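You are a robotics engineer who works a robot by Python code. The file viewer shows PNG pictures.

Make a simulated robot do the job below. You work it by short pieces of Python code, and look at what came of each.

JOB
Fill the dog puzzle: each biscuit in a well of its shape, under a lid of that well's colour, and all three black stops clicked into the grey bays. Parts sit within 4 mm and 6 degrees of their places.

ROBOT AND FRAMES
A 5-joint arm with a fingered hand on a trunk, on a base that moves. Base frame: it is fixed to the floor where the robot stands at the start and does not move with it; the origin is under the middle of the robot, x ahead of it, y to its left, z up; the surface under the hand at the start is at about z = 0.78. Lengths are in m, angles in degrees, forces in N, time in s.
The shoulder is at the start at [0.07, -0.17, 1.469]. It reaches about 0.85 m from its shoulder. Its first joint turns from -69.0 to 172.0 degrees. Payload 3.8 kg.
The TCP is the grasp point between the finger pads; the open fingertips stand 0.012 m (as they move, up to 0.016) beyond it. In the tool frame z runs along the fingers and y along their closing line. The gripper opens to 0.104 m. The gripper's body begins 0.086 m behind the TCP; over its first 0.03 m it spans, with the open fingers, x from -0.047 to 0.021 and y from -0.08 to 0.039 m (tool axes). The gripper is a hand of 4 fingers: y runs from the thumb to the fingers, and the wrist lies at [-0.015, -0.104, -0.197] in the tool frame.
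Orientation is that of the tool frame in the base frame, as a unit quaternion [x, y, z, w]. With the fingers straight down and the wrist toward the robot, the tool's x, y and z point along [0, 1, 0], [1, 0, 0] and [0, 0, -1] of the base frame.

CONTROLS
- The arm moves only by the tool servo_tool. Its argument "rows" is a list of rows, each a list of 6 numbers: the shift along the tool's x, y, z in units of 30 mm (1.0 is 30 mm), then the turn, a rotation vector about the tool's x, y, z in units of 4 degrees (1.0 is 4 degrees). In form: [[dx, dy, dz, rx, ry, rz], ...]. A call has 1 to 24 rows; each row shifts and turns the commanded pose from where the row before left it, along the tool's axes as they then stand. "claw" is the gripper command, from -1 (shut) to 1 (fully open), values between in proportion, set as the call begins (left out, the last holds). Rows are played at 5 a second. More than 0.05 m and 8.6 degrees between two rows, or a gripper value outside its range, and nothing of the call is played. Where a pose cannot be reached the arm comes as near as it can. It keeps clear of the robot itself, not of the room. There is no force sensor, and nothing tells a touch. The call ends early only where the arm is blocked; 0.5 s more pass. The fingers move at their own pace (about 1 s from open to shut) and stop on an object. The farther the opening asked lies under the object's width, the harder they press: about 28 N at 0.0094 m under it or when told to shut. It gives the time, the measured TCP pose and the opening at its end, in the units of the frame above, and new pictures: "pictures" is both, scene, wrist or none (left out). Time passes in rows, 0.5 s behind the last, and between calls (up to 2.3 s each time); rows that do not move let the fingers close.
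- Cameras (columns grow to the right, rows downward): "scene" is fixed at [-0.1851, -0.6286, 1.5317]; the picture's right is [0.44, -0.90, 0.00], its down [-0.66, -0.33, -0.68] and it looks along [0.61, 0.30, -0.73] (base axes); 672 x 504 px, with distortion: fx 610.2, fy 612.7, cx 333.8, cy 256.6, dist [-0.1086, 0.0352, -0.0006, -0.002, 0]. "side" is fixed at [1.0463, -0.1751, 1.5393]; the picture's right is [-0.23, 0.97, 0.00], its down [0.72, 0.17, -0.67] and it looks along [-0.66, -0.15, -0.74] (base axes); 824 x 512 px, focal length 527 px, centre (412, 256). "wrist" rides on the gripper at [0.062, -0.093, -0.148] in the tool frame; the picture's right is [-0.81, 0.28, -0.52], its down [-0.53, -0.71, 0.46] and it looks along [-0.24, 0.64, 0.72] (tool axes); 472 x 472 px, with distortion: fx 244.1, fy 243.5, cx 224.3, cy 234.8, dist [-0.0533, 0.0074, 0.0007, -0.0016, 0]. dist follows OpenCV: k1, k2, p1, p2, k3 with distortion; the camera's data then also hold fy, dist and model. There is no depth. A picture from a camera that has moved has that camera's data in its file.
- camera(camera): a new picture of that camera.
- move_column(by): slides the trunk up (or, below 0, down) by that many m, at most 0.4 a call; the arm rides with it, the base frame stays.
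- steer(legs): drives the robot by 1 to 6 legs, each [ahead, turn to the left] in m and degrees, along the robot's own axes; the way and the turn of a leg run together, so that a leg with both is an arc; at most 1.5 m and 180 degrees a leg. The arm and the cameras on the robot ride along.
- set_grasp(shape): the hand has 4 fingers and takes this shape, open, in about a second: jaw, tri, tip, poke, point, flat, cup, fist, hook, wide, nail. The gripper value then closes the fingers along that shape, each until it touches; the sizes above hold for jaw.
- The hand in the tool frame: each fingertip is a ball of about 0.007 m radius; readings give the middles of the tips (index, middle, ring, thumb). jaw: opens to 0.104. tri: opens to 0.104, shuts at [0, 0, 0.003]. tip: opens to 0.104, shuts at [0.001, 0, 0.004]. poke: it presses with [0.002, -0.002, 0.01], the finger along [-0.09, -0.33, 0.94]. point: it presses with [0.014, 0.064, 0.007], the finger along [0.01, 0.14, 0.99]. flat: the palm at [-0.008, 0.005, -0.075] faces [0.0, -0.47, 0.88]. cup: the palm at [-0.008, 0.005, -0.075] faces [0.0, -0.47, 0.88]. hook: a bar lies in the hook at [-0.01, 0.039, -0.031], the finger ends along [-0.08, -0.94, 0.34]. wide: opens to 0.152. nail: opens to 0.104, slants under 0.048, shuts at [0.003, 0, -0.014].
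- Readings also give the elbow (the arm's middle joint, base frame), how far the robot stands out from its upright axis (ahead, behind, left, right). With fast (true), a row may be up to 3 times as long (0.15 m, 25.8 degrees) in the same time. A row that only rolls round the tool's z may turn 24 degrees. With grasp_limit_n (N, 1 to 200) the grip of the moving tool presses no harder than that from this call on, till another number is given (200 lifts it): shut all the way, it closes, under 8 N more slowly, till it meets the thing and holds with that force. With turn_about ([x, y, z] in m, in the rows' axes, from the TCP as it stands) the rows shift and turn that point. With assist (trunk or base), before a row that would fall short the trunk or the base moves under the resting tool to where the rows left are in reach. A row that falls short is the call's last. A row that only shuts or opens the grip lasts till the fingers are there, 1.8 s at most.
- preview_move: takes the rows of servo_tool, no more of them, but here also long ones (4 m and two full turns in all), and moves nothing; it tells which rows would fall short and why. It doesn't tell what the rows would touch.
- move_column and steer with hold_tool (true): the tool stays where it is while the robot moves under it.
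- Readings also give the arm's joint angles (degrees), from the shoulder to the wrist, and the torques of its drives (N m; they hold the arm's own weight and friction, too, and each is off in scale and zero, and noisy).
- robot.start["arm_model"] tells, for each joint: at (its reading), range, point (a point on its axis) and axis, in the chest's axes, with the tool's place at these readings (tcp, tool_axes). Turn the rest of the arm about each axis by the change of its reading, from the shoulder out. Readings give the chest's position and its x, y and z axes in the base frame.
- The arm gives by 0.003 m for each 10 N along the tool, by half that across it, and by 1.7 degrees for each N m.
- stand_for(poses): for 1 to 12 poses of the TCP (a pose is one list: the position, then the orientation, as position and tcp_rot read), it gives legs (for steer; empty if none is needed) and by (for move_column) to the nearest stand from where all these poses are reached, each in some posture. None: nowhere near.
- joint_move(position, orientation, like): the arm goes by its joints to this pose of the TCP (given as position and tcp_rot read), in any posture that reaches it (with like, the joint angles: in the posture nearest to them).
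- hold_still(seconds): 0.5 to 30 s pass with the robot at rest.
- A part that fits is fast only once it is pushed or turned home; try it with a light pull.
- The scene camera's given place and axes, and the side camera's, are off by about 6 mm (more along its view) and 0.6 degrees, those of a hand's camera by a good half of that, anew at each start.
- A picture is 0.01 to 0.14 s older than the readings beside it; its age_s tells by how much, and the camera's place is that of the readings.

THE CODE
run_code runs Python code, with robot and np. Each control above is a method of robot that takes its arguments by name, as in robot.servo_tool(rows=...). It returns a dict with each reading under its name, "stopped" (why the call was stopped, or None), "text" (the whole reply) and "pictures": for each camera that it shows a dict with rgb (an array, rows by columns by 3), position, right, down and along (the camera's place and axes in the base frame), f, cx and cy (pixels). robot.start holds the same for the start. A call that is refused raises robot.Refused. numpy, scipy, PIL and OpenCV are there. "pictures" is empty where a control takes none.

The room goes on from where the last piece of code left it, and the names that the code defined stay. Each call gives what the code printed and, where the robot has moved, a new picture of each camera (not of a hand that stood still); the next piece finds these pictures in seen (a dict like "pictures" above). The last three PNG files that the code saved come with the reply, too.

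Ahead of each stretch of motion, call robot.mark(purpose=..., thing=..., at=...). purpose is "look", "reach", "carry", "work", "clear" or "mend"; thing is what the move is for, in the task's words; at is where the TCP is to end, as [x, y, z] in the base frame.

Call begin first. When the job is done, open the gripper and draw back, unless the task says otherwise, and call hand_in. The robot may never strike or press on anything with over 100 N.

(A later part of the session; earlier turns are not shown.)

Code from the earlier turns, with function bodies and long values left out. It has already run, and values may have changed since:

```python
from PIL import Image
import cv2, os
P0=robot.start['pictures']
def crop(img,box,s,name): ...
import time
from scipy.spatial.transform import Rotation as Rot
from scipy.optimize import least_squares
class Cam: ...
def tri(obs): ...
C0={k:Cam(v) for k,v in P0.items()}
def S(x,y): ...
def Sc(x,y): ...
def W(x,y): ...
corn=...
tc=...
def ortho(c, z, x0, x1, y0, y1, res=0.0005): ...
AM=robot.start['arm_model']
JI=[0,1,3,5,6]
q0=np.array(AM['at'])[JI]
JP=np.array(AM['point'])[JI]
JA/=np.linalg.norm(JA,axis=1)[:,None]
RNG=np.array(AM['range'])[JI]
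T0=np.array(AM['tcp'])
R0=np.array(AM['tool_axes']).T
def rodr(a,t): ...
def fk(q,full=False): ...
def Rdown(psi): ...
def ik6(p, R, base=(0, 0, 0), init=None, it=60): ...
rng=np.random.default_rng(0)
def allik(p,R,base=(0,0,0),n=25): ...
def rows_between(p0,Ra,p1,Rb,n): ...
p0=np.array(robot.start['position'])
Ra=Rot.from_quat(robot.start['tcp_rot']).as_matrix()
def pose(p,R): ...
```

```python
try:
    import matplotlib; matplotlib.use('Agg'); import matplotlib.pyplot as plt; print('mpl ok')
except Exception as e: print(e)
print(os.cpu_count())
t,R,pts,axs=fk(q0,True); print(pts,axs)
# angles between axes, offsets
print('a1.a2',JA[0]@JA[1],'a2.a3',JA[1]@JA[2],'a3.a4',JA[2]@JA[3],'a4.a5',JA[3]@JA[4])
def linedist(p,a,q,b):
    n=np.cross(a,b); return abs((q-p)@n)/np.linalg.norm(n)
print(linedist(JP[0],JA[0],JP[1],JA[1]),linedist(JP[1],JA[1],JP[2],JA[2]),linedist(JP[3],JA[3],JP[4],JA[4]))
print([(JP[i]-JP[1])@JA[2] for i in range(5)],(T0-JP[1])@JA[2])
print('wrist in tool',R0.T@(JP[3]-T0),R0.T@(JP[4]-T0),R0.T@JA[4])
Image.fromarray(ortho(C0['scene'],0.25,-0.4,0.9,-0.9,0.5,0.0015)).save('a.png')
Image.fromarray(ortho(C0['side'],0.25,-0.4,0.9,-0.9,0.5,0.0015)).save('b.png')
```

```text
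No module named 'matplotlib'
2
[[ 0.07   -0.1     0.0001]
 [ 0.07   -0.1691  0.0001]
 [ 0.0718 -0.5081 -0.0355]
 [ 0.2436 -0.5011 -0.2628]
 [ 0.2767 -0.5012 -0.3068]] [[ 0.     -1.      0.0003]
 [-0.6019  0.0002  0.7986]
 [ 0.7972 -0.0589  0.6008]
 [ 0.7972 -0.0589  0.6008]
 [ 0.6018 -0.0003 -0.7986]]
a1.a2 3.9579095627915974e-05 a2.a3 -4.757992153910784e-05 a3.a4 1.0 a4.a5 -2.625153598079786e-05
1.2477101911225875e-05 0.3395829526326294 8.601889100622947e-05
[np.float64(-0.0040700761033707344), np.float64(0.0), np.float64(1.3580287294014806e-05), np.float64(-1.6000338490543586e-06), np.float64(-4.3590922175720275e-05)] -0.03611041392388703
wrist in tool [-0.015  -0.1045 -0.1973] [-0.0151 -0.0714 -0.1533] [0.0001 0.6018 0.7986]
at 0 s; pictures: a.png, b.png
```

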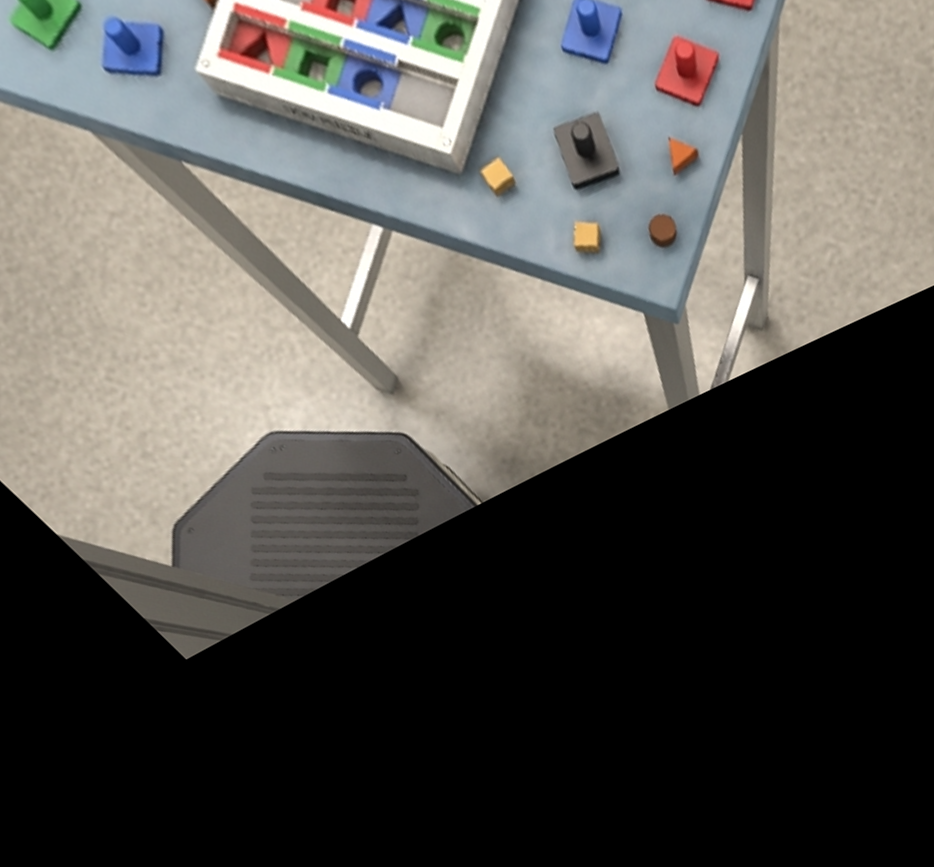

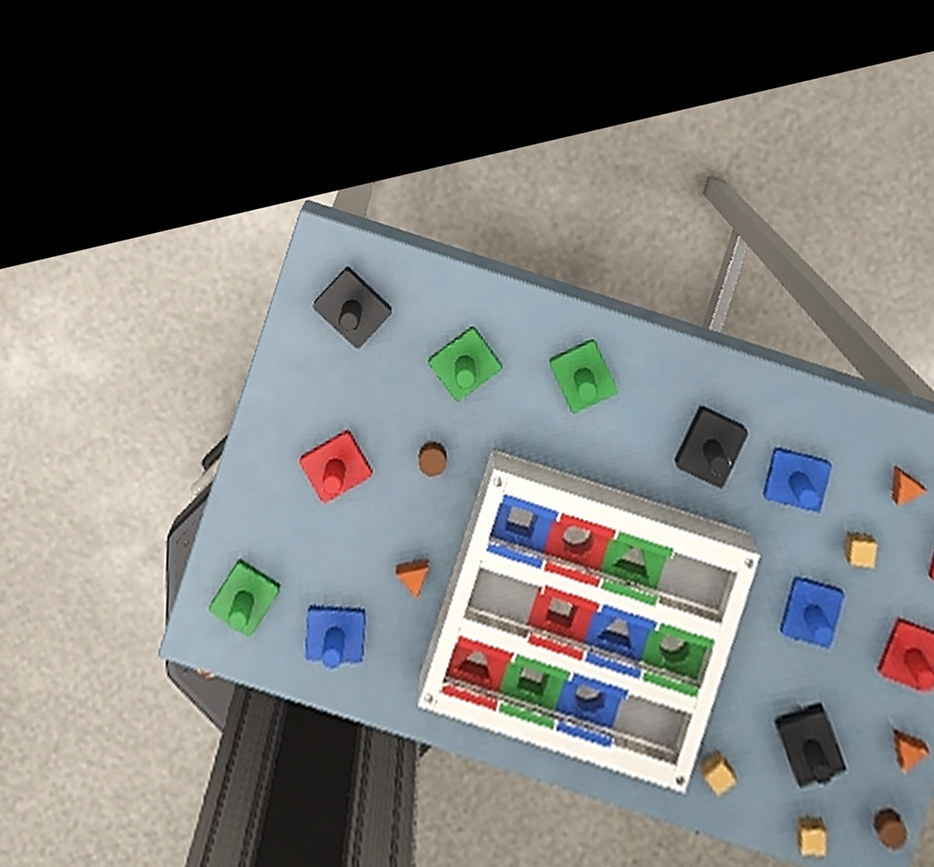

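```python
SH=np.array([0.07,-0.1691,0.0]); 
def foot(p,a,q): return p+((q-p)@a)*a
E0=foot(JP[2],JA[2],SH); W0=foot(JP[3],JA[3],SH)
L1=np.linalg.norm(E0-SH); L2=np.linalg.norm(W0-E0); WT=R0.T@(W0-T0); wT=R0.T@JA[4]
print(L1,L2,WT,wT)
def sang(a,b,n): return np.degrees(np.arctan2(np.sum(np.cross(a,b)*n,-1),np.sum(a*b,-1)))
U0=(E0-SH)/L1; F0=(W0-E0)/L2; eT0=R0.T@JA[3]
print('cross check',np.cross(JA[1],U0),JA[2], sang(U0,F0,JA[2]), sang(F0,JA[4],JA[2]))
SG=np.sign(np.cross(JA[1],U0)@JA[2])
b3=sang(U0,F0,JA[2]); b4=sang(F0,JA[4],JA[2])
YA=np.array([0,-1.,0])
def arm(d,R,sgn):
    # d: wrist minus shoulder (...,3) in chest axes; R tool axes (...,3,3); sgn side of plane normal
    w=R@wT; D=np.linalg.norm(d,axis=-1,keepdims=True); dn=d/D
    e=np.cross(dn,w); en=np.linalg.norm(e,axis=-1,keepdims=True); e=sgn*e/en
    ca=(L1**2+D**2-L2**2)/(2*L1*D); ok=(np.abs(ca)<1)[...,0]; al=np.arccos(np.clip(ca,-1,1))*np.sign(b3)
    u=dn*np.cos(al)-np.cross(e,dn)*np.sin(al)
    f=(d-L1*u)/L2; a2=SG*np.cross(u,e); g=a2[...,1]
    q1=q0[0]+sang(np.broadcast_to(JA[1],a2.shape),a2,YA)
    # upper arm relative to -y
    q2=q0[1]+sang(np.broadcast_to(YA,u.shape),u,a2)-sang(YA,U0,JA[1])
    q3=q0[2]+sang(u,f,e)-b3; q4=q0[3]+sang(f,w,e)-b4
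    q5=q0[4]+sang(e,R@eT0,w)
    q=(np.stack([q1,q2,q3,q4,q5],-1)+180)%360-180
    return g,q,ok,u
qq=np.array([-20,40,70,-30,50.]); t,R=fk(qq)
for s in (1,-1): print(arm(t+R@WT-SH,R,s))
def margin(q): return np.minimum(q-RNG[:,0],RNG[:,1]-q).min(-1)
HS=np.arange(0.80,1.4871,0.005)
def solveh(P,R,hs=HS):
    # P (n,3) in robot axes; R (3,3) or (n,3,3). returns list of (index,h,q,elbow z)
    R=np.broadcast_to(R,(len(P),3,3)); Wp=P+R@WT-SH
    d=np.repeat(Wp[:,None,:],len(hs),1); d[...,2]-=hs
    out=[]
    for s in (1,-1):
        g,q,ok,u=arm(d,R[:,None],s)
        m=(g[:,:-1]*g[:,1:]<=0)&ok[:,:-1]&ok[:,1:]&(np.abs(g[:,:-1]-g[:,1:])<0.3)
        i,j=np.nonzero(m); a=g[i,j]/(g[i,j]-g[i,j+1]); h=hs[j]+a*(hs[j+1]-hs[j])
        dd=Wp[i].copy(); dd[:,2]-=h; g2,q2,ok2,u2=arm(dd,R[i],s); k=(margin(q2)>0)&ok2
        out.append(np.c_[i[k],h[k],q2[k],h[k]+L1*u2[k,2]])
    return np.vstack(out)
xs=np.arange(0.85,-0.05,-0.02); ys=np.arange(0.3,-0.9,-0.02)
X,Y=np.meshgrid(xs,ys,indexing='ij'); P=np.c_[X.ravel(),Y.ravel(),np.full(X.size,0.8)]
tiles=[]
for psi in range(-120,120,15):
    o=solveh(P,Rdown(psi)); H=np.zeros(len(P)); 
    for r in o[np.argsort(o[:,1])]: H[int(r[0])]=r[1]
    H=H.reshape(X.shape); im=cv2.applyColorMap((np.clip((H-0.8)/0.7,0,1)*255).astype(np.uint8),cv2.COLORMAP_JET)[...,::-1].copy(); im[H==0]=255
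    im=cv2.resize(im,None,fx=6,fy=6,interpolation=cv2.INTER_NEAREST)
    px=lambda x,y:(int((0.3-y)/0.02*6+3),int((0.85-x)/0.02*6+3))
    for r in (0.2,0.4,0.6,0.8): cv2.circle(im,px(0,0),int(r/0.02*6),(120,120,120),1)
    cv2.polylines(im,[np.array([px(*p) for p in [(0.176,-0.564),(0.56,-0.69),(0.771,-0.046),(0.385,0.074)]])],True,(0,0,0),1)
    cv2.putText(im,str(psi),(5,20),0,0.7,(0,0,0),2); cv2.rectangle(im,(0,0),(im.shape[1]-1,im.shape[0]-1),(0,0,0)); tiles.append(im)
Image.fromarray(np.vstack([np.hstack(tiles[i:i+4]) for i in range(0,16,4)])).save('a.png')
```

```text
0.3408584524021295 0.28500794685334274 [-0.015  -0.1045 -0.1973] [0.0001 0.6018 0.7986]
cross check [ 0.7942 -0.0587  0.5986] [ 0.7972 -0.0589  0.6008] 86.45586805768934 -1.426943134888426
(array(-0.0554), array([-16.1838,  39.8863,  70.0112, -30.0124,  49.9793]), array(True), array([-0.1796, -0.6405, -0.7467]))
(array(0.5466), array([-148.9112,  156.1553,   70.0112,  -46.7916, -130.0207]), array(True), array([ 0.6614, -0.3383, -0.6693]))
at 0 s; pictures: a.png
```

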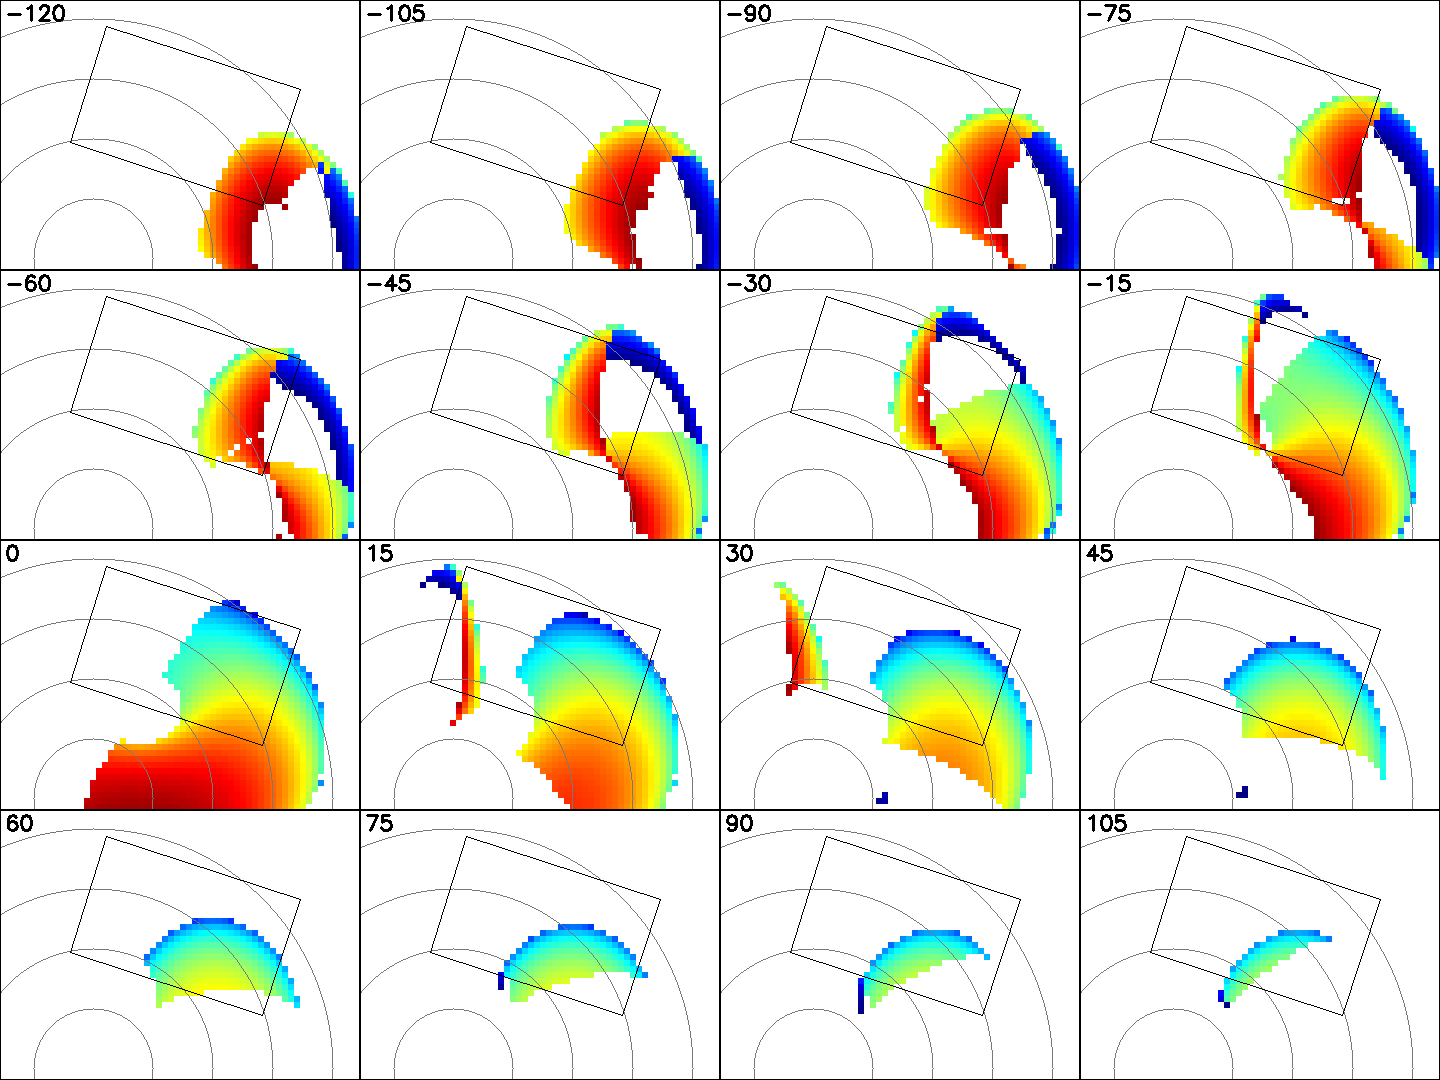

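```python
# rough bundle adjustment with hand-picked points
def S2(x,y): return (190+x/6-.5,170+y/6-.5)
def S3(x,y): return (370+x/5-.5,260+y/5-.5)
def W2(x,y): return (30+x/5-.5,200+y/5-.5)
pts={
 'nr':('top',{'side':S(463,85),'scene':Sc(657,890),'wrist':W(192,1055)}),
 'nl':('top',{'side':S(1111,357),'scene':Sc(78,427)}),
 'fl':('top',{'side':S(797,853),'scene':Sc(598,86),'wrist':W(333,96)}),
 'fr':('top',{'side':S(90,502),'wrist':W(806,594)}),
 's_nr':('top',{'side':S(464,107),'scene':Sc(662,859),'wrist':W(204,1005)}),
 's_nl':('top',{'side':S(1078,366),'scene':Sc(113,423)}),
 's_fl':('top',{'side':S(788,817),'scene':Sc(594,109),'wrist':W(320,117)}),
 's_fr':('top',{'side':S(126,492),'wrist':W(776,594)}),
 't1':('tab',{'side':S2(843,24),'scene':(410,447)}),
 't2':('tab',{'side':S2(24,775),'scene':(563,285)}),
 't3':('tab',{'side':S3(908,1216),'scene':(291,119)}),
 't4':('tab',{'side':S3(1319,188),'scene':(135,209)}),
 'b1':('bis',{'side':S2(810,122),'scene':(422,399),'wrist':W2(620,1148)}),
 'b2':('bis',{'side':S2(998,136),'scene':(376,384),'wrist':W2(346,1087)}),
 'b3':('bis',{'side':S2(1174,273),'scene':(343,336.5),'wrist':W2(164,707)}),
 'b4':('bis',{'side':S2(624,630),'scene':(460,278),'wrist':W2(856,332)}),
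 'b5':('bis',{'side':S3(594,454),'scene':Sc(450,90),'wrist':W(177,49)}),
 'k1':('knob',{'side':S2(807,492),'wrist':W2(712,390)}),
 'k2':('knob',{'side':S2(712,780),'wrist':W2(808,120)}),
 'k3':('knob',{'side':S3(151,531),'scene':Sc(915,45),'wrist':W(635,152)}),
}
names=list(pts); lev={'tab':0,'top':1,'bis':2,'knob':3}
def unpack(x):
    cams={k:C0[k].moved(x[6*i:6*i+6]) for i,k in enumerate(['side','scene','wrist'])}
    z=x[18:22]; X={n:np.r_[x[22+2*i:24+2*i],z[lev[pts[n][0]]]] for i,n in enumerate(names)}
    return cams,X,z
def res(x):
    cams,X,z=unpack(x); r=[]
    for n in names:
        for k,uv in pts[n][1].items(): r+=list((cams[k].proj(X[n])-uv)/0.5)
    r+=list(x[0:3]/0.006)+list(x[3:6]/np.radians(.6))+list(x[6:9]/0.006)+list(x[9:12]/np.radians(.6))+list(x[12:15]/0.003)+list(x[15:18]/np.radians(.35))
    r.append((z[0]-0.78)/0.004)
    return np.array(r)
x0=np.r_[np.zeros(18),[0.78,0.81,0.79,0.81],np.concatenate([C0['side'].onz(pts[n][1]['side'],0.79)[:2] for n in names])]
s=least_squares(res,x0); CB,XB,zB=unpack(s.x)
print(s.x[:18].reshape(3,6),zB,np.abs(s.fun).max())
for n in names: print(n,XB[n])
c=np.mean([XB[n] for n in ['nr','nl','fl','fr']],0); 
u=(XB['nl']-XB['nr'])+(XB['fl']-XB['fr']); print('len',np.linalg.norm(u)/2,np.degrees(np.arctan2(u[1],u[0])))
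v=(XB['fl']-XB['nl'])+(XB['fr']-XB['nr']); print('wid',np.linalg.norm(v)/2,np.degrees(np.arctan2(v[1],v[0])),c)
def ortho2(cam,c,yaw,z,ha,hb,res=0.0002,grid=0.01):
    # puzzle frame: a along yaw (picture up), b to the left (picture left)
    A,B=np.meshgrid(np.arange(ha,-ha,-res),np.arange(hb,-hb,-res),indexing='ij'); cs,sn=np.cos(np.radians(yaw)),np.sin(np.radians(yaw))
    uv=cam.proj(np.stack([c[0]+A*cs-B*sn,c[1]+A*sn+B*cs,np.full_like(A,z)],-1)).astype(np.float32)
    im=cv2.remap(cam.rgb,uv[...,0],uv[...,1],cv2.INTER_CUBIC)
    if grid:
        for a in np.arange(-int(ha/grid),int(ha/grid)+1)*grid:
            for b in np.arange(-int(hb/grid),int(hb/grid)+1)*grid:
                cv2.circle(im,(int(round((hb-b)/res)),int(round((ha-a)/res))),3 if abs(a)<1e-6 or abs(b)<1e-6 else 1,(255,0,255),-1)
    return im
yawP=np.degrees(np.arctan2(v[1],v[0]))
for k,n in zip(['side','scene','wrist'],'abc'): Image.fromarray(ortho2(CB[k],c,yawP,c[2],0.12,0.13)).save(n+'.png')
```

```text
[[-0.0088  0.0026 -0.0114 -0.0038 -0.007  -0.0008]
 [-0.0058 -0.0033  0.0174 -0.0007 -0.0038  0.0041]
 [ 0.0037  0.0002 -0.0012 -0.0018 -0.0036 -0.0058]] [0.7796 0.8108 0.7942 0.8099] 2.899541847381208
nr [ 0.3047 -0.3692  0.8108]
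nl [ 0.3765 -0.1476  0.8108]
fl [ 0.5727 -0.2104  0.8108]
fr [ 0.5004 -0.4317  0.8108]
s_nr [ 0.3146 -0.3651  0.8108]
s_nl [ 0.3822 -0.1563  0.8108]
s_fl [ 0.562  -0.2144  0.8108]
s_fr [ 0.4942 -0.4231  0.8108]
t1 [ 0.1837 -0.5617  0.7796]
t2 [ 0.5675 -0.6864  0.7796]
t3 [ 0.7748 -0.0457  0.7796]
t4 [0.3914 0.0766 0.7796]
b1 [ 0.2513 -0.5501  0.7942]
b2 [ 0.2443 -0.4828  0.7942]
b3 [ 0.2982 -0.4038  0.7942]
b4 [ 0.4879 -0.5258  0.7942]
b5 [ 0.5669 -0.1595  0.7942]
k1 [ 0.4331 -0.485   0.8099]
k2 [ 0.5456 -0.4732  0.8099]
k3 [ 0.6351 -0.2894  0.8099]
len 0.23287585480326353 71.96571737128613
wid 0.2057282355665514 -17.74384471045446 [ 0.4386 -0.2897  0.8108]
at 0 s; pictures: a.png, b.png, c.png
```

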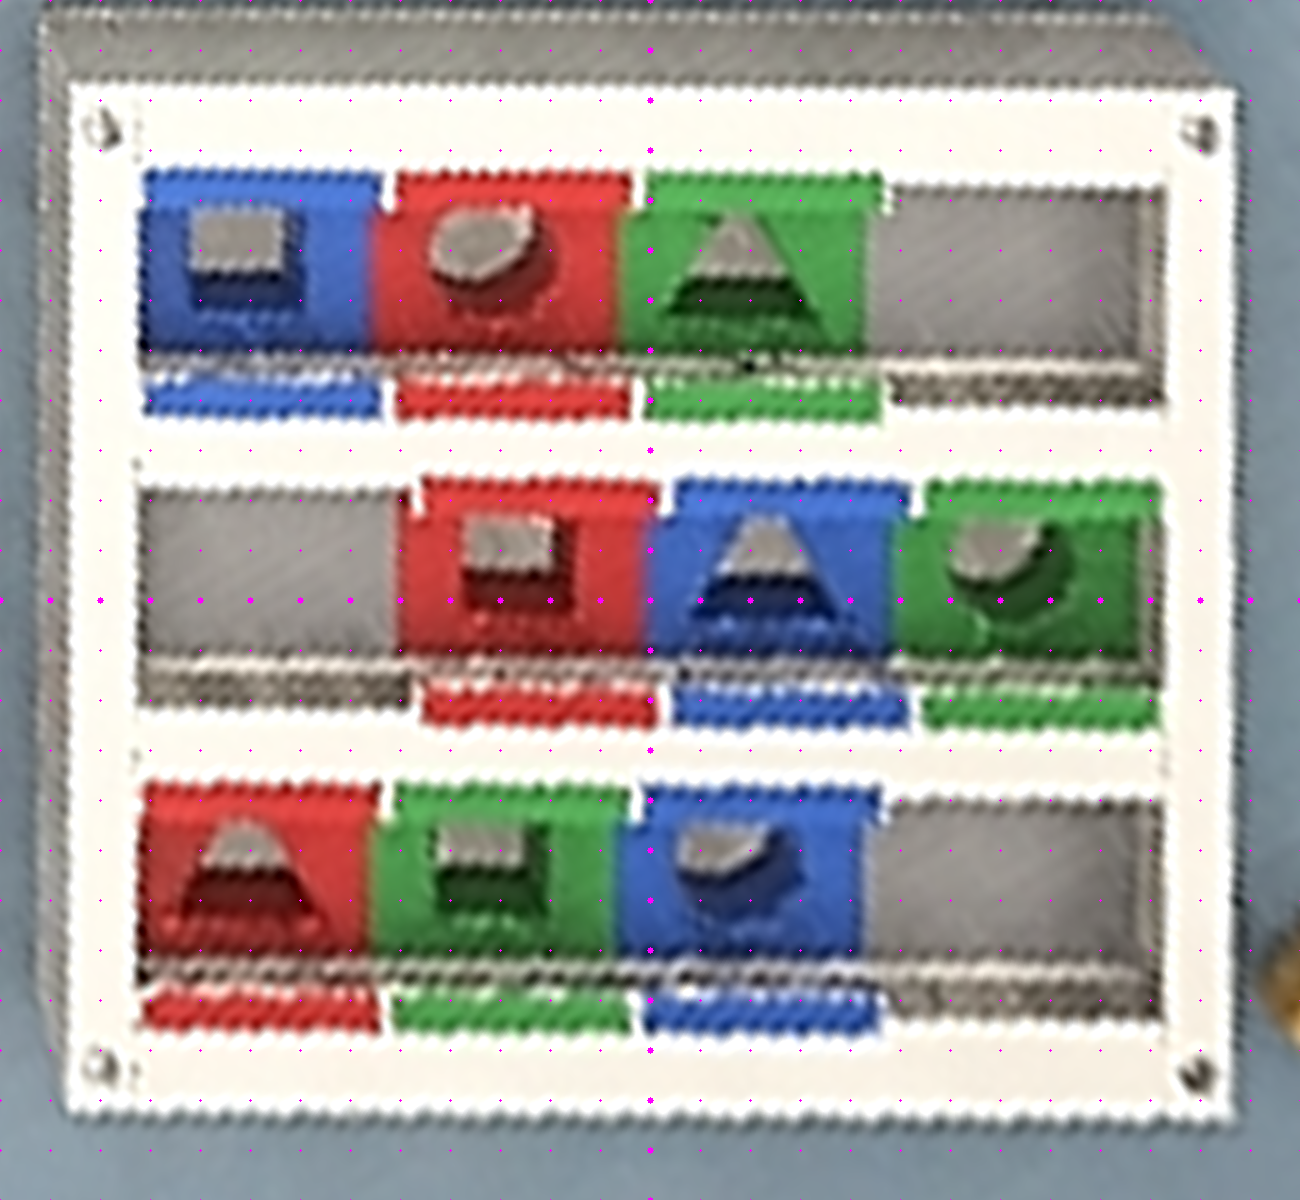

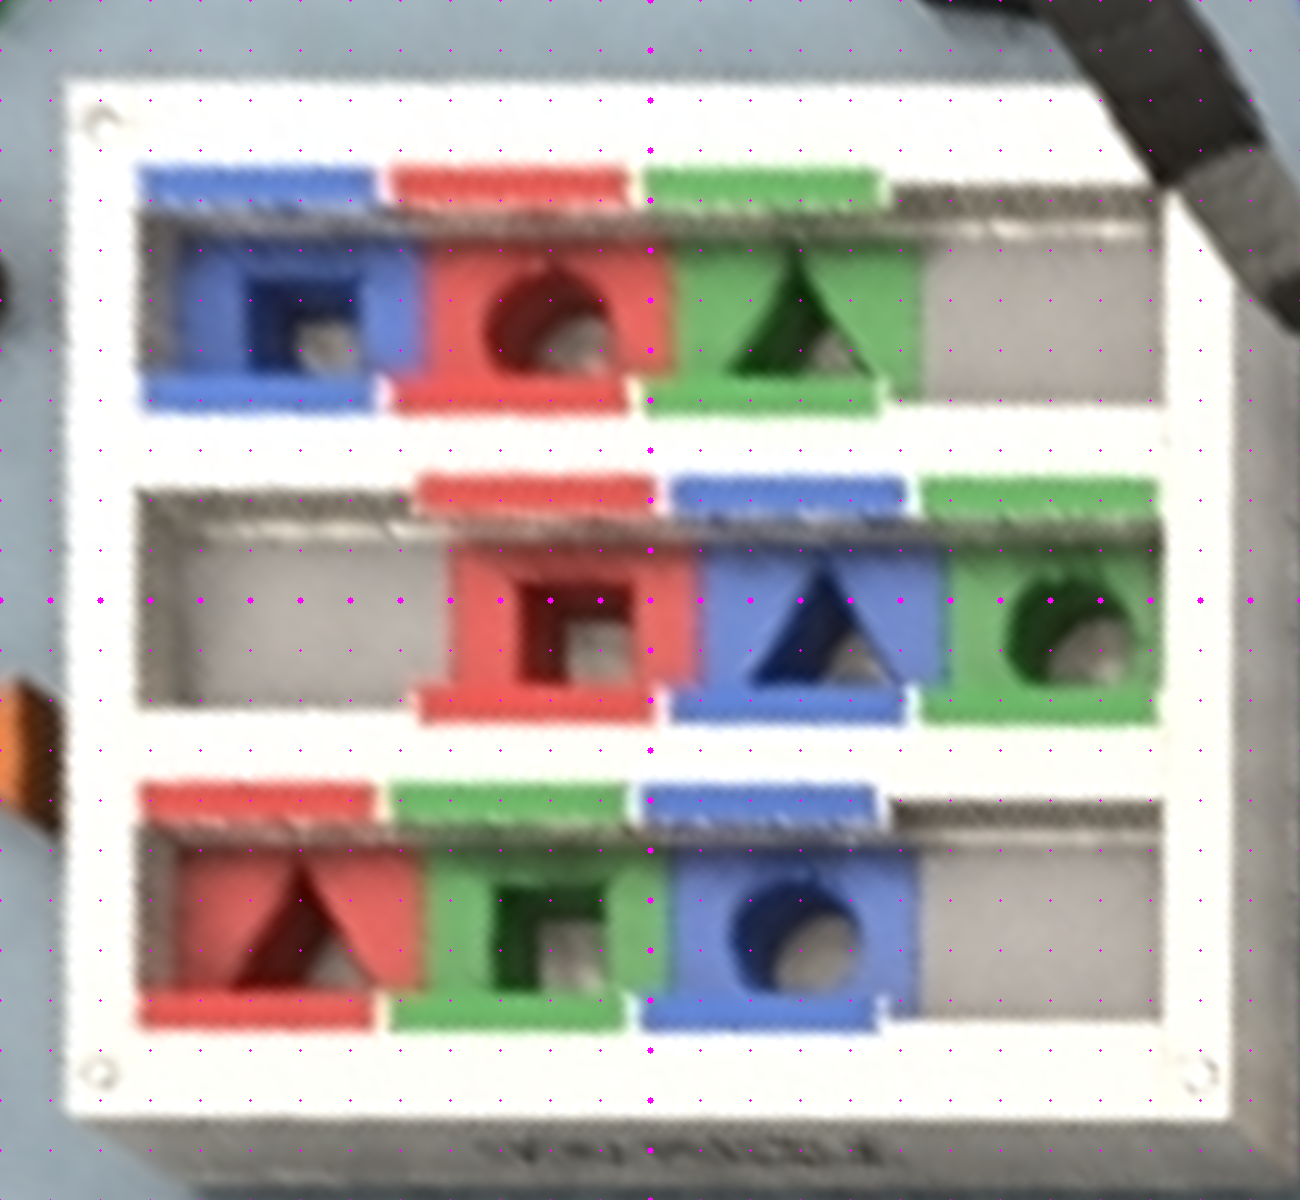

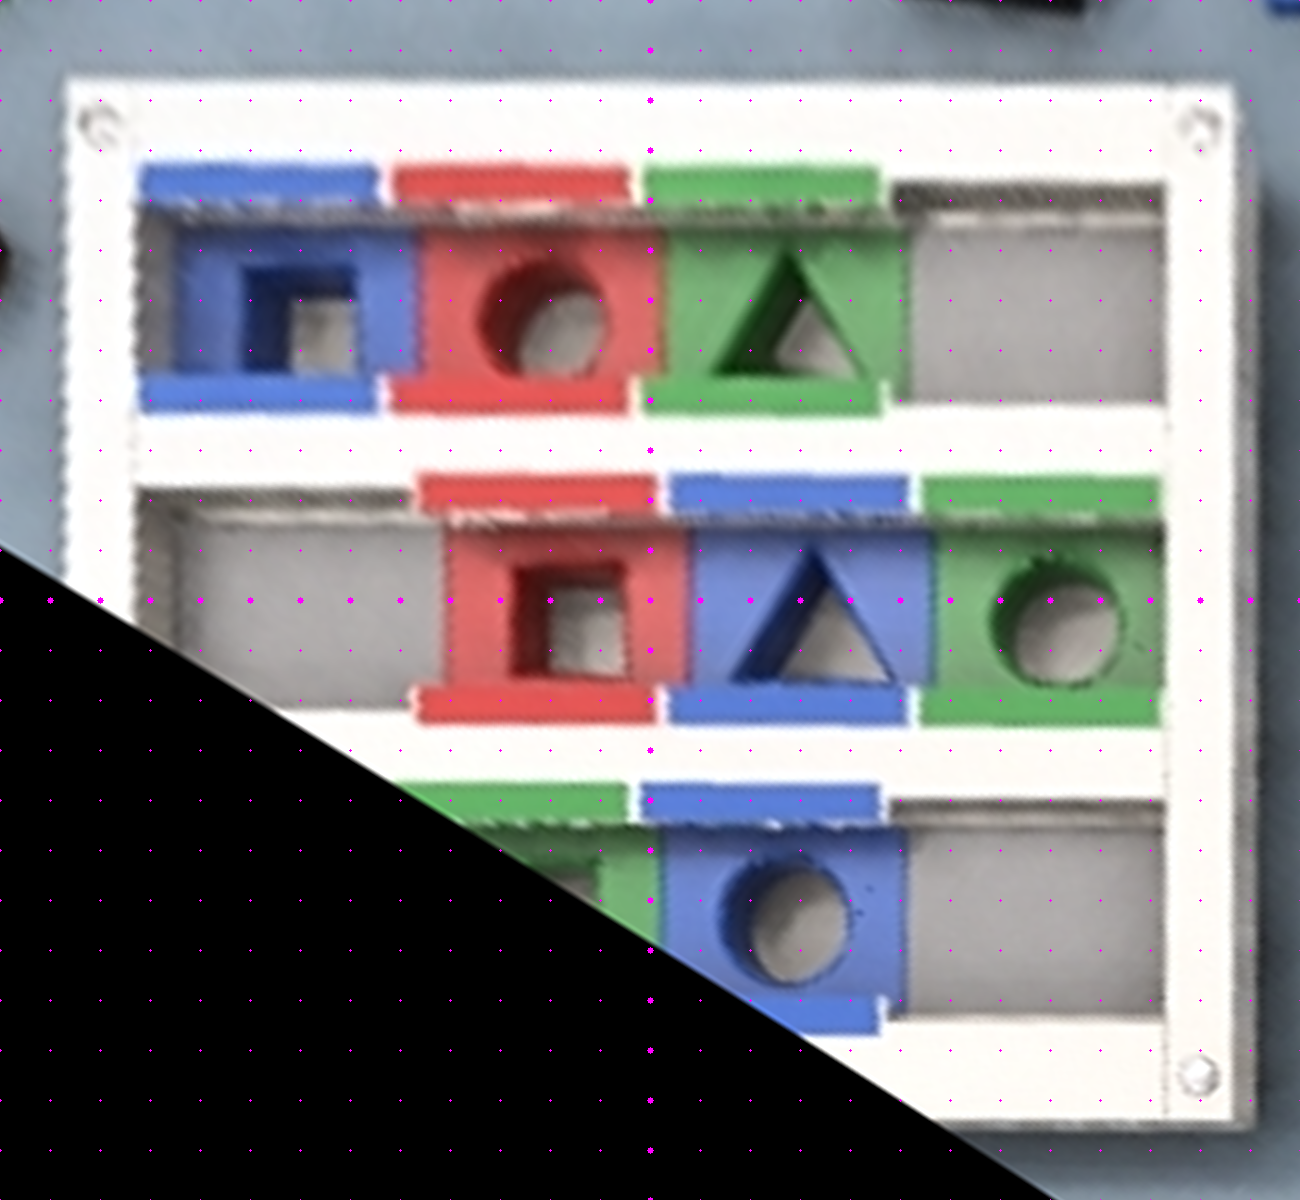

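```python
src='''
import numpy as np, cv2
from scipy.special import ndtr
from scipy.spatial.transform import Rotation as Rot
def hull(v):
    i=cv2.convexHull(v.astype(np.float32)-v.mean(0).astype(np.float32),returnPoints=False)[:,0]; return v[i]
def edges(v):
    e=np.roll(v,-1,0)-v; l=np.linalg.norm(e,axis=1); k=l>1e-6; e=e[k]/l[k,None]; v=v[k]
    n=np.c_[-e[:,1],e[:,0]]
    if np.sum(n*(v.mean(0)-v))<0: n=-n
    return n,np.sum(n*v,1)
def sdf(v,P,nrm=False):
    n,c=edges(v); D=P@n.T-c
    if not nrm: return D.min(1)
    d=D.min(1); w=np.exp(-(D-d[:,None])/0.4); w/=w.sum(1,keepdims=True)
    return d,w@n
def rect(L,W,ch=0):
    a,b=L/2,W/2
    if ch<=0: return np.array([[a,b],[-a,b],[-a,-b],[a,-b]])
    return np.array([[a,b-ch],[a-ch,b],[-a+ch,b],[-a,b-ch],[-a,-b+ch],[-a+ch,-b],[a-ch,-b],[a,-b+ch]])
def circ(D,n=24):
    t=np.arange(n)*2*np.pi/n; return D/2*1.0057*np.c_[np.cos(t),np.sin(t)]
def trig(s,ch=0):
    t=np.arange(3)*2*np.pi/3; v=s/np.sqrt(3)*np.c_[np.cos(t),np.sin(t)]
    if ch<=0: return v
    o=[]
    for i in range(3): o+=[v[i]+(v[i-1]-v[i])*ch/s, v[i]+(v[(i+1)%3]-v[i])*ch/s]
    return np.array(o)
def lift(v,z): return np.c_[v,np.full(len(v),z)]
def outline(kind,G):
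    if kind=='lid': return rect(G['lidL'],G['lidW'],G['lidC']),G['lidT']
    if kind=='stop': return rect(G['stL'],G['stW'],G['stC']),G['stT']
    if kind=='sq': return rect(G['sq'],G['sq']),G['bT']
    if kind=='ci': return circ(G['ci']),G['bT']
    if kind=='tr': return trig(G['tr'],G['trC']),G['bT']
def part_pts(kind,G):
    o,t=outline(kind,G); X=[lift(o,0),lift(o,t)]
    if kind in('lid','stop'): X.append(lift(circ(G['kD']),G['lidH' if kind=='lid' else 'stH']))
    return np.vstack(X)
def part_layers(kind,G,pr,P,sg,sc):
    o,t=outline(kind,G); vb=pr(lift(o,0)); vt=pr(lift(o,t))
    dh=sdf(hull(np.vstack([vb,vt])),P); dt,n=sdf(vt,P,True); db=sdf(vb,P)
    ch=ndtr(dh/sg); ct=np.minimum(ndtr(dt/sg),ch); Q=(P-P.mean(0))/(sc*0.03)
    bg=1-ch; sd=ch-ct; sh=np.exp(np.minimum(db,0)/(sc*0.006))
    L=[bg,bg*Q[:,0],bg*Q[:,1],bg*sh,bg*sh*n[:,0],bg*sh*n[:,1],sd,sd*n[:,0],sd*n[:,1],ct,ct*Q[:,0],ct*Q[:,1]]
    if kind in('lid','stop'):
        c=circ(G['kD']); kb=pr(lift(c,t)); kt=pr(lift(c,G['lidH' if kind=='lid' else 'stH']))
        dk=sdf(hull(np.vstack([kb,kt])),P); ck=ndtr(dk/sg); ckt=np.minimum(ndtr(sdf(kt,P)/sg),ck)
        dkb,nk=sdf(kb,P,True); s2=np.exp(np.minimum(dkb,0)/(sc*0.006))
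        L+=[ct*s2,ct*s2*nk[:,0],ct*s2*nk[:,1]]
        L=[l*(1-ck) for l in L]; Qk=(P-kt.mean(0))/(sc*0.008); s=ck-ckt
        L+=[s,s*Qk[:,0],s*Qk[:,1],s*(Qk**2).sum(1),ckt]
    return np.array(L).T
# puzzle frame: x across lanes (away from robot), y along lanes (left), z=0 on the table
LANES=[dict(k=-1,s=1,wells=['ci','sq','tr'],col='bgr'),dict(k=0,s=-1,wells=['sq','tr','ci'],col='rbg'),dict(k=1,s=1,wells=['tr','ci','sq'],col='grb')]
def cell_c(G,i,j):
    ln=LANES[i]; H=G['inL']/2
    return np.array([ln['k']*G['pitch'],ln['s']*(H-(2.5-j)*G['cell'])])
def bay_c(G,i):
    ln=LANES[i]; H=G['inL']/2; bl=G['inL']-3*G['cell']
    return np.array([ln['k']*G['pitch'],ln['s']*(-H+bl/2)]),bl
def well_o(kind,G):
    if kind=='sq': return rect(G['wsq'],G['wsq'])
    if kind=='ci': return circ(G['wci'])
    return trig(G['wtr'])+[G['wtrO'],0]
def lane_pts(i,G):
    return lift(rect(G['bayW']+0.014,G['inL']+0.012)+[LANES[i]['k']*G['pitch'],0],G['top'])
def lane_layers(i,G,pr,P,sg,sc):
    ln=LANES[i]; c0=np.array([ln['k']*G['pitch'],0]); zt=G['top']; zf=zt-G['dF']; zw=zf-G['dW']
    bc,bl=bay_c(G,i)
    def op(z): return np.maximum(sdf(pr(lift(rect(G['lipW'],G['inL'])+c0,z)),P),sdf(pr(lift(rect(G['bayW'],bl)+bc,z)),P))
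    do=op(zt); co=ndtr(do/sg)
    df,nf=sdf(pr(lift(rect(G['chW'],G['inL'])+c0,zf)),P,True); dv=np.minimum(do,df); cf=ndtr(dv/sg)
    dm=np.minimum(do,np.maximum(op(zt-G['dM']),df)); cm=ndtr(dm/sg)
    L=[]; white=1-co
    for j in range(3):
        c=cell_c(G,i,j); cs=ndtr(sdf(pr(lift(rect(G['strW'],G['strL'])+c,zt)),P)/sg)*(1-co); L.append(cs); white=white-cs
    L.append(white)
    isb=ndtr(sdf(pr(lift(rect(0.2,bl+0.002)+bc,zt)),P)/sg)
    for w in (co-cm,cm-cf):
        for b in (isb,1-isb): L+=[w*b,w*b*nf[:,0],w*b*nf[:,1]]
    ao=np.exp(-np.maximum(df,0)/(sc*0.006)); rest=cf.copy()
    for j in range(3):
        c=cell_c(G,i,j); ex=0.05 if j==2 else 0
        tile=cf*ndtr(sdf(pr(lift(rect(0.2,G['cell']+ex)+c+[0,ln['s']*ex/2],zf)),P)/sg); rest=rest-tile
        o=well_o(ln['wells'][j],G)+c; dr=sdf(pr(lift(o,zf)),P); db,nb=sdf(pr(lift(o,zw)),P,True)
        cr=ndtr(np.minimum(dr,do)/sg); cb=ndtr(np.minimum(np.minimum(dr,do),db)/sg); w=cr-cb; t=tile-cr
        L+=[t,t*ao,w,w*nb[:,0],w*nb[:,1],cb,cb*np.exp(-np.maximum(db,0)/(sc*0.004))]
    L+=[rest,rest*ao]
    return np.array(L).T
def solve_col(A,Y,w=None):
    Aw=A if w is None else A*w[:,None]
    C=np.linalg.solve(Aw.T@A+1e-3*np.eye(A.shape[1]),Aw.T@Y); return C
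'''
open('vis.py','w').write(src); exec(src)
G=dict(lidL=.049,lidW=.042,lidC=.001,lidT=.004,lidH=.028,stL=.054,stW=.043,stC=.002,stT=.006,stH=.030,kD=.016,sq=.02,ci=.023,tr=.028,trC=0.0005,bT=.011,
 inL=.2056,pitch=.0615,cell=.0502,bayW=.044,lipW=.034,chW=.044,strW=.049,strL=.047,top=.031,dF=.009,dM=.005,dW=.013,wsq=.023,wci=.026,wtr=.033,wtrO=0.)
# rough part poses from the side camera's corner pixels
def O(px,py): return C0['side'].proj([0.8-py*0.0006,0.2-px*0.0006,0.785])
rough={'K1':('stop',[(476,124),(540,183),(491,240),(426,180)]),'K2':('stop',[(992,327),(1061,357),(1024,443),(954,408)]),'K3':('stop',[(1101,790),(1170,766),(1204,864),(1140,884)]),
'G1':('lid',[(659,211),(702,266),(638,318),(594,262)]),'G2':('lid',[(836,229),(870,306),(806,335),(771,260)]),'G3':('lid',[(319,551),(377,586),(333,661),(274,624)]),
'R1':('lid',[(476,363),(512,425),(442,466),(405,405)]),'R2':('lid',[(1345,495),(1415,510),(1399,596),(1327,579)]),'R3':('lid',[(1283,638),(1351,655),(1323,737),(1252,716)]),
'B1':('lid',[(415,621),(500,621),(499,698),(414,697)]),'B2':('lid',[(1100,389),(1183,404),(1168,480),(1085,463)]),'B3':('lid',[(1127,577),(1201,593),(1182,679),(1109,661)]),
'C1':('ci',[(600,402)]),'C2':('ci',[(1380,444)]),'C3':('ci',[(1269,944)]),
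'S1':('sq',[(1210,519),(1245,521),(1243,555),(1208,553)]),'S2':('sq',[(995,855),(1025,839),(1040,872),(1010,888)]),'S3':('sq',[(1136,938),(1171,936),(1172,975),(1137,977)]),
'T1':('tr',[(545,564),(593,555),(578,599)]),'T2':('tr',[(1275,419),(1319,448),(1279,470)]),'T3':('tr',[(1277,807),(1324,828),(1288,857)])}
OBJ={}
for n,(k,pp) in rough.items():
    X=np.array([CB['side'].onz(O(*p),0.785) for p in pp]); c_=X.mean(0); yaw=0
    if k in('lid','stop','sq'):
        e1=X[1]-X[0]+X[2]-X[3]; e2=X[2]-X[1]+X[3]-X[0]; e=e1 if np.linalg.norm(e1)>np.linalg.norm(e2) else e2
        yaw=np.arctan2(e[1],e[0]); print(n,np.linalg.norm(e1)/2,np.linalg.norm(e2)/2)
    if k=='tr': e=X-c_; yaw=np.angle(np.sum(np.exp(3j*np.arctan2(e[:,1],e[:,0]))))/3
    OBJ[n]=dict(kind=k,x=np.array([c_[0],c_[1],yaw]))
OBJ['P']=dict(kind='puz',x=np.array([0.4386,-0.2897,np.radians(-17.9)]))
for n,o in OBJ.items(): print(n,o['x'][:2],round(np.degrees(o['x'][2]),1))
```

```text
K1 0.05163674177834764 0.044076031044684195
K2 0.04519927673875803 0.05371999382232487
K3 0.04119438746059204 0.06003303458054311
G1 0.041457722903825336 0.048480019410321915
G2 0.049024754996904764 0.041873947464995696
G3 0.04031960021310297 0.05036449744777352
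R1 0.04195914239930314 0.04795000093847466
R2 0.04294307144630981 0.050821753089066946
R3 0.04245882793654815 0.04993145942545439
B1 0.049880976720768924 0.04464826857541121
B2 0.04985256777300841 0.04485518439870814
B3 0.044447725421035714 0.050908941733792186
S1 0.02068021422204541 0.01995151539927623
S2 0.019946526757871917 0.02118594491056678
S3 0.020622130938509658 0.02274142992231088
K1 [ 0.6941 -0.0915] -132.7
K2 [ 0.5747 -0.4003] 155.5
K3 [ 0.3156 -0.4854] -159.2
G1 [ 0.6454 -0.1886] 128.4
G2 [ 0.6344 -0.2902] -155.6
G3 [0.4464 0.0009] 148.8
R1 [ 0.5576 -0.0771] 120.2
R2 [ 0.4795 -0.6145] 168.3
R3 [ 0.3968 -0.5733] 159.3
B1 [ 0.4147 -0.0761] -90.6
B2 [ 0.545  -0.4746] -101.0
B3 [ 0.4316 -0.4865] 167.4
C1 [ 0.5648 -0.1601] 0.0
C2 [ 0.5387 -0.6198] 0.0
C3 [ 0.2465 -0.553 ] 0.0
S1 [ 0.4845 -0.529 ] -93.5
S2 [ 0.2941 -0.4052] -155.6
S3 [ 0.2395 -0.4853] -178.7
T1 [ 0.465  -0.1436] -48.4
T2 [ 0.5379 -0.5673] 29.8
T3 [ 0.3125 -0.5694] 38.8
P [ 0.4386 -0.2897] -17.9
at 0 s; pictures: none, as the robot has not moved
```

```python
src2='''
SHP={'lid':['lidL','lidW','lidC','lidT','lidH','kD'],'stop':['stL','stW','stC','stT','stH','kD'],'sq':['sq','bT'],'ci':['ci','bT'],'tr':['tr','trC','bT'],
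 'puz':['inL','pitch','cell','bayW','lipW','strW','strL','top','dF','dM','dW','wsq','wci','wtr','wtrO','chW']}
_und={}
def undist(cam):
    key=(cam.fx,cam.cx)
    if key not in _und:
        h,w=cam.rgb.shape[:2]; U,V=np.meshgrid(np.arange(w),np.arange(h)); d=cam.ray(np.stack([U,V],-1).astype(float))@cam.R
        _und[key]=d[...,:2]/d[...,2:]*cam.fx
    return _und[key]
def Rz(a): c,s=np.cos(a),np.sin(a); return np.array([[c,-s,0],[s,c,0],[0,0,1.]])
def rv(v): return Rot.from_rotvec(v).as_matrix()
class Block:
    def __init__(s,cam,kind,R,t,G,lane=None,mask=None,pad=0.005):
        # R,t : object -> camera
        s.kind=kind; s.lane=lane; s.f=cam.fx; U=undist(cam)
        X=(lane_pts(lane,G) if kind=='puz' else part_pts(kind,G))@R.T+t
        s.ok=False
        if X[:,2].min()<0.03: return
        v=hull(X[:,:2]/X[:,2:]*s.f); s.sc=s.f/X[:,2].mean(); pad=0 if kind=='puz' else max(pad*s.sc,3)
        m=(U[...,0]>v[:,0].min()-pad)&(U[...,0]<v[:,0].max()+pad)&(U[...,1]>v[:,1].min()-pad)&(U[...,1]<v[:,1].max()+pad)
        if mask is not None: m&=~mask
        iy,ix=np.nonzero(m)
        if len(iy)<30: return
        k=sdf(v,U[iy,ix])>-pad; iy,ix=iy[k],ix[k]
        area=cv2.contourArea(v.astype(np.float32)); s.frac=(sdf(v,U[iy,ix])>0).sum()/area if len(iy) else 0
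        if len(iy)<30: return
        s.iy0,s.ix0=iy,ix
        if len(iy)>7000:
            k=np.random.default_rng(0).choice(len(iy),7000,replace=False); iy,ix=iy[k],ix[k]
        s.iy,s.ix=iy,ix; s.P=U[iy,ix]; s.Y=cam.rgb[iy,ix].astype(float); s.ok=True; s.U=U
    def A(s,R,t,G,sg,P=None):
        def pr(X): q=X@R.T+t; return q[:,:2]/q[:,2:]*s.f
        P=s.P if P is None else P
        return lane_layers(s.lane,G,pr,P,sg,s.sc) if s.kind=='puz' else part_layers(s.kind,G,pr,P,sg,s.sc)
    def lin(s,R,t,G,sg,shape=(),cs=20.,jac=True):
        A=s.A(R,t,G,sg); w=np.ones(len(A))
        for i in range(3):
            C=solve_col(A,s.Y,w); r=s.Y-A@C; w=1/(1+(r**2).mean(1)/cs**2)
        s.rms=np.sqrt((w*(r**2).mean(1)).sum()/w.sum()); s.C=C; s.M=A@C; s.cost=np.log1p((r**2).mean(1)/cs**2).mean()
        if not jac: return
        M=s.M; cols=[]; h=0.05/s.sc
        for i in range(3): d=np.zeros(3); d[i]=h; cols.append((s.A(R,t+d,G,sg)@C-M)/h)
        for i in range(3): d=np.zeros(3); d[i]=h/(0.1 if s.kind=='puz' else 0.02); cols.append((s.A(rv(d)@R,t,G,sg)@C-M)/d[i])
        for k in shape: G2=dict(G); G2[k]+=h; cols.append((s.A(R,t,G2,sg)@C-M)/h)
        J=np.stack(cols,-1); n=J.shape[-1]; J2=J.reshape(len(A),-1); J2=J2-A@solve_col(A,J2,w); J=J2.reshape(len(A),3,n)
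        sw=np.sqrt(w)[:,None]/(max(s.rms,4.)*2.5); Jw=(J*sw[...,None]).reshape(-1,n); rw=(r*sw).ravel()
        H=Jw.T@Jw; g=Jw.T@rw
        # nuisance: picture shift of 0.12 px
        k=[0,1]; Hn=H[np.ix_(k,k)]+np.eye(2)/(0.12/s.sc)**2; K=H[:,k]@np.linalg.inv(Hn)
        return H-K@H[k,:],g-K@g[k]
'''
open('vis2.py','w').write(src2); exec(src2)
# state of the adjustment
ST={'side':s.x[0:6].copy(),'scene':s.x[6:12].copy(),'he':np.zeros(6),'zt':np.array([0.7796])}
PRI={'side':np.r_[[.008]*3,[np.radians(.6)]*3],'scene':np.r_[[.008]*3,[np.radians(.6)]*3],'he':np.r_[[.0035]*3,[np.radians(.35)]*3],'zt':np.array([.004])}
MEAN={'zt':np.array([0.78])}
VIEWS={}
def toolpose(r): return np.array(r['position'],float),Rot.from_quat(r['tcp_rot']).as_matrix()
def add_view(name,pic,rd=None,mask=None,objs=None):
    c=Cam(pic); typ={412.0:'side',333.8:'scene',224.3:'wrist'}[round(c.cx,1)]
    VIEWS[name]=dict(cam=c,typ=typ,mask=mask,objs=objs,rd=rd)
    if typ=='wrist':
        ST['v_'+name]=np.zeros(6); PRI['v_'+name]=np.r_[[.0005]*3,[np.radians(.12)]*3]
def vcam(name,ST=ST):
    v=VIEWS[name]; c=v['cam']
    if v['typ']!='wrist': return c.moved(ST[v['typ']])
    x=ST['he']; return c.moved(np.r_[c.R@x[:3],c.R@x[3:]]+ST['v_'+name])
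ST['he']=np.r_[C0['wrist'].R.T@s.x[12:15],C0['wrist'].R.T@s.x[15:18]]
for n,o in OBJ.items(): ST[n]=o['x'].copy()
def objpose(n,ST=ST):
    x=ST[n]; return Rz(x[2]),np.r_[x[:2],ST['zt'][0]+OBJ[n].get('dz',0)]
def rel(vn,n,ST=ST):
    c=vcam(vn,ST); Ro,to=objpose(n,ST); return c.R.T@Ro,c.R.T@(to-c.p)
SIG={'side':0.5,'scene':0.65,'wrist':0.6}
G0=dict(G)
def adjust(views,free_shape=True,sgm=1.0,free=None,verbose=True,cs=20.):
    keys=[k for k in ST if free is None or k in free]; idx={}; n=0
    for k in keys: idx[k]=np.arange(n,n+len(ST[k])); n+=len(ST[k])
    gk=[k for k in G if k!='chW'] if free_shape is True else list(free_shape or [])
    for k in gk: idx['G'+k]=np.array([n]); n+=1
    H=np.zeros((n,n)); g=np.zeros(n); info=[]
    for vn in views:
        v=VIEWS[vn]
        for on in v['objs']:
            kind=OBJ[on]['kind']; R,t=rel(vn,on)
            dep=[k for k in ([v['typ']] if v['typ']!='wrist' else ['he','v_'+vn])+['zt',on] if k in idx]
            shp=[k for k in SHP[kind] if k in gk]; cols=[]; ii=[]
            if not dep and not shp: continue
            for k in dep:
                for j in range(len(ST[k])):
                    S_=dict(ST); S_[k]=ST[k].copy(); S_[k][j]+=1e-6; R2,t2=rel(vn,on,S_)
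                    cols.append(np.r_[(t2-t),Rot.from_matrix(R2@R.T).as_rotvec(),np.zeros(len(shp))]/1e-6); ii.append(idx[k][j])
            for j,k in enumerate(shp): e=np.zeros(6+len(shp)); e[6+j]=1; cols.append(e); ii.append(idx['G'+k][0])
            D=np.array(cols).T
            for lane in ([0,1,2] if kind=='puz' else [None]):
                b=Block(v['cam'],kind,R,t,G,lane,v['mask'])
                if not b.ok or b.frac<(0.25 if kind=='puz' else 0.6): continue
                Hl,gl=b.lin(R,t,G,SIG[v['typ']]*sgm,shp,cs); H[np.ix_(ii,ii)]+=D.T@Hl@D; g[ii]+=D.T@gl; info.append((vn,on,lane,round(b.rms,1)))
    for k in keys:
        if k in PRI: w=1/PRI[k]**2; H[idx[k],idx[k]]+=w; g[idx[k]]+=w*(MEAN.get(k,0)-ST[k])
        else: H[idx[k],idx[k]]+=1/np.array([.02,.02,.3])**2
    for k in gk: i=idx['G'+k]; H[i,i]+=1/.002**2; g[i]+=(G0[k]-G[k])/.002**2
    Cv=np.linalg.inv(H); d=Cv@g
    for k in keys: ST[k]=ST[k]+d[idx[k]]
    for k in gk: G[k]=float(max(G[k]+d[idx['G'+k][0]],1e-4 if k!='wtrO' else -1))
    global SD; SD={k:np.sqrt(np.diag(Cv))[i] for k,i in idx.items()}
    if verbose: print('step',round(float(np.sqrt(d@H@d)),1),'mean rms',round(np.mean([i[3] for i in info]),2),len(info))
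    return info
def polymask(shape,polys):
    m=np.zeros(shape[:2],np.uint8)
    for p in polys: cv2.fillPoly(m,[np.array(p,np.int32)],1)
    return m>0
allo=list(OBJ)
add_view('side0',P0['side'],objs=allo)
add_view('scene0',P0['scene'],objs=[o for o in allo if o not in('K2','T1')],mask=polymask((504,672),[[(394,195),(424,195),(413,273),(393,273)]]))
add_view('w0',P0['wrist'],robot.start,objs=[o for o in allo if o not in('R1','R2','R3','C2','T3','T1','B1','G3')])
t0=time.time()
for sgm in (2,1.5,1): adjust(list(VIEWS),free_shape=False,sgm=sgm,cs=40); print(time.time()-t0)
```

```text
step 29.2 mean rms 14.68 62
3.778573513031006
step 22.3 mean rms 14.0 62
6.5376296043396
step 21.8 mean rms 13.6 62
9.457069158554077
at 0 s; pictures: none, as the robot has not moved
```

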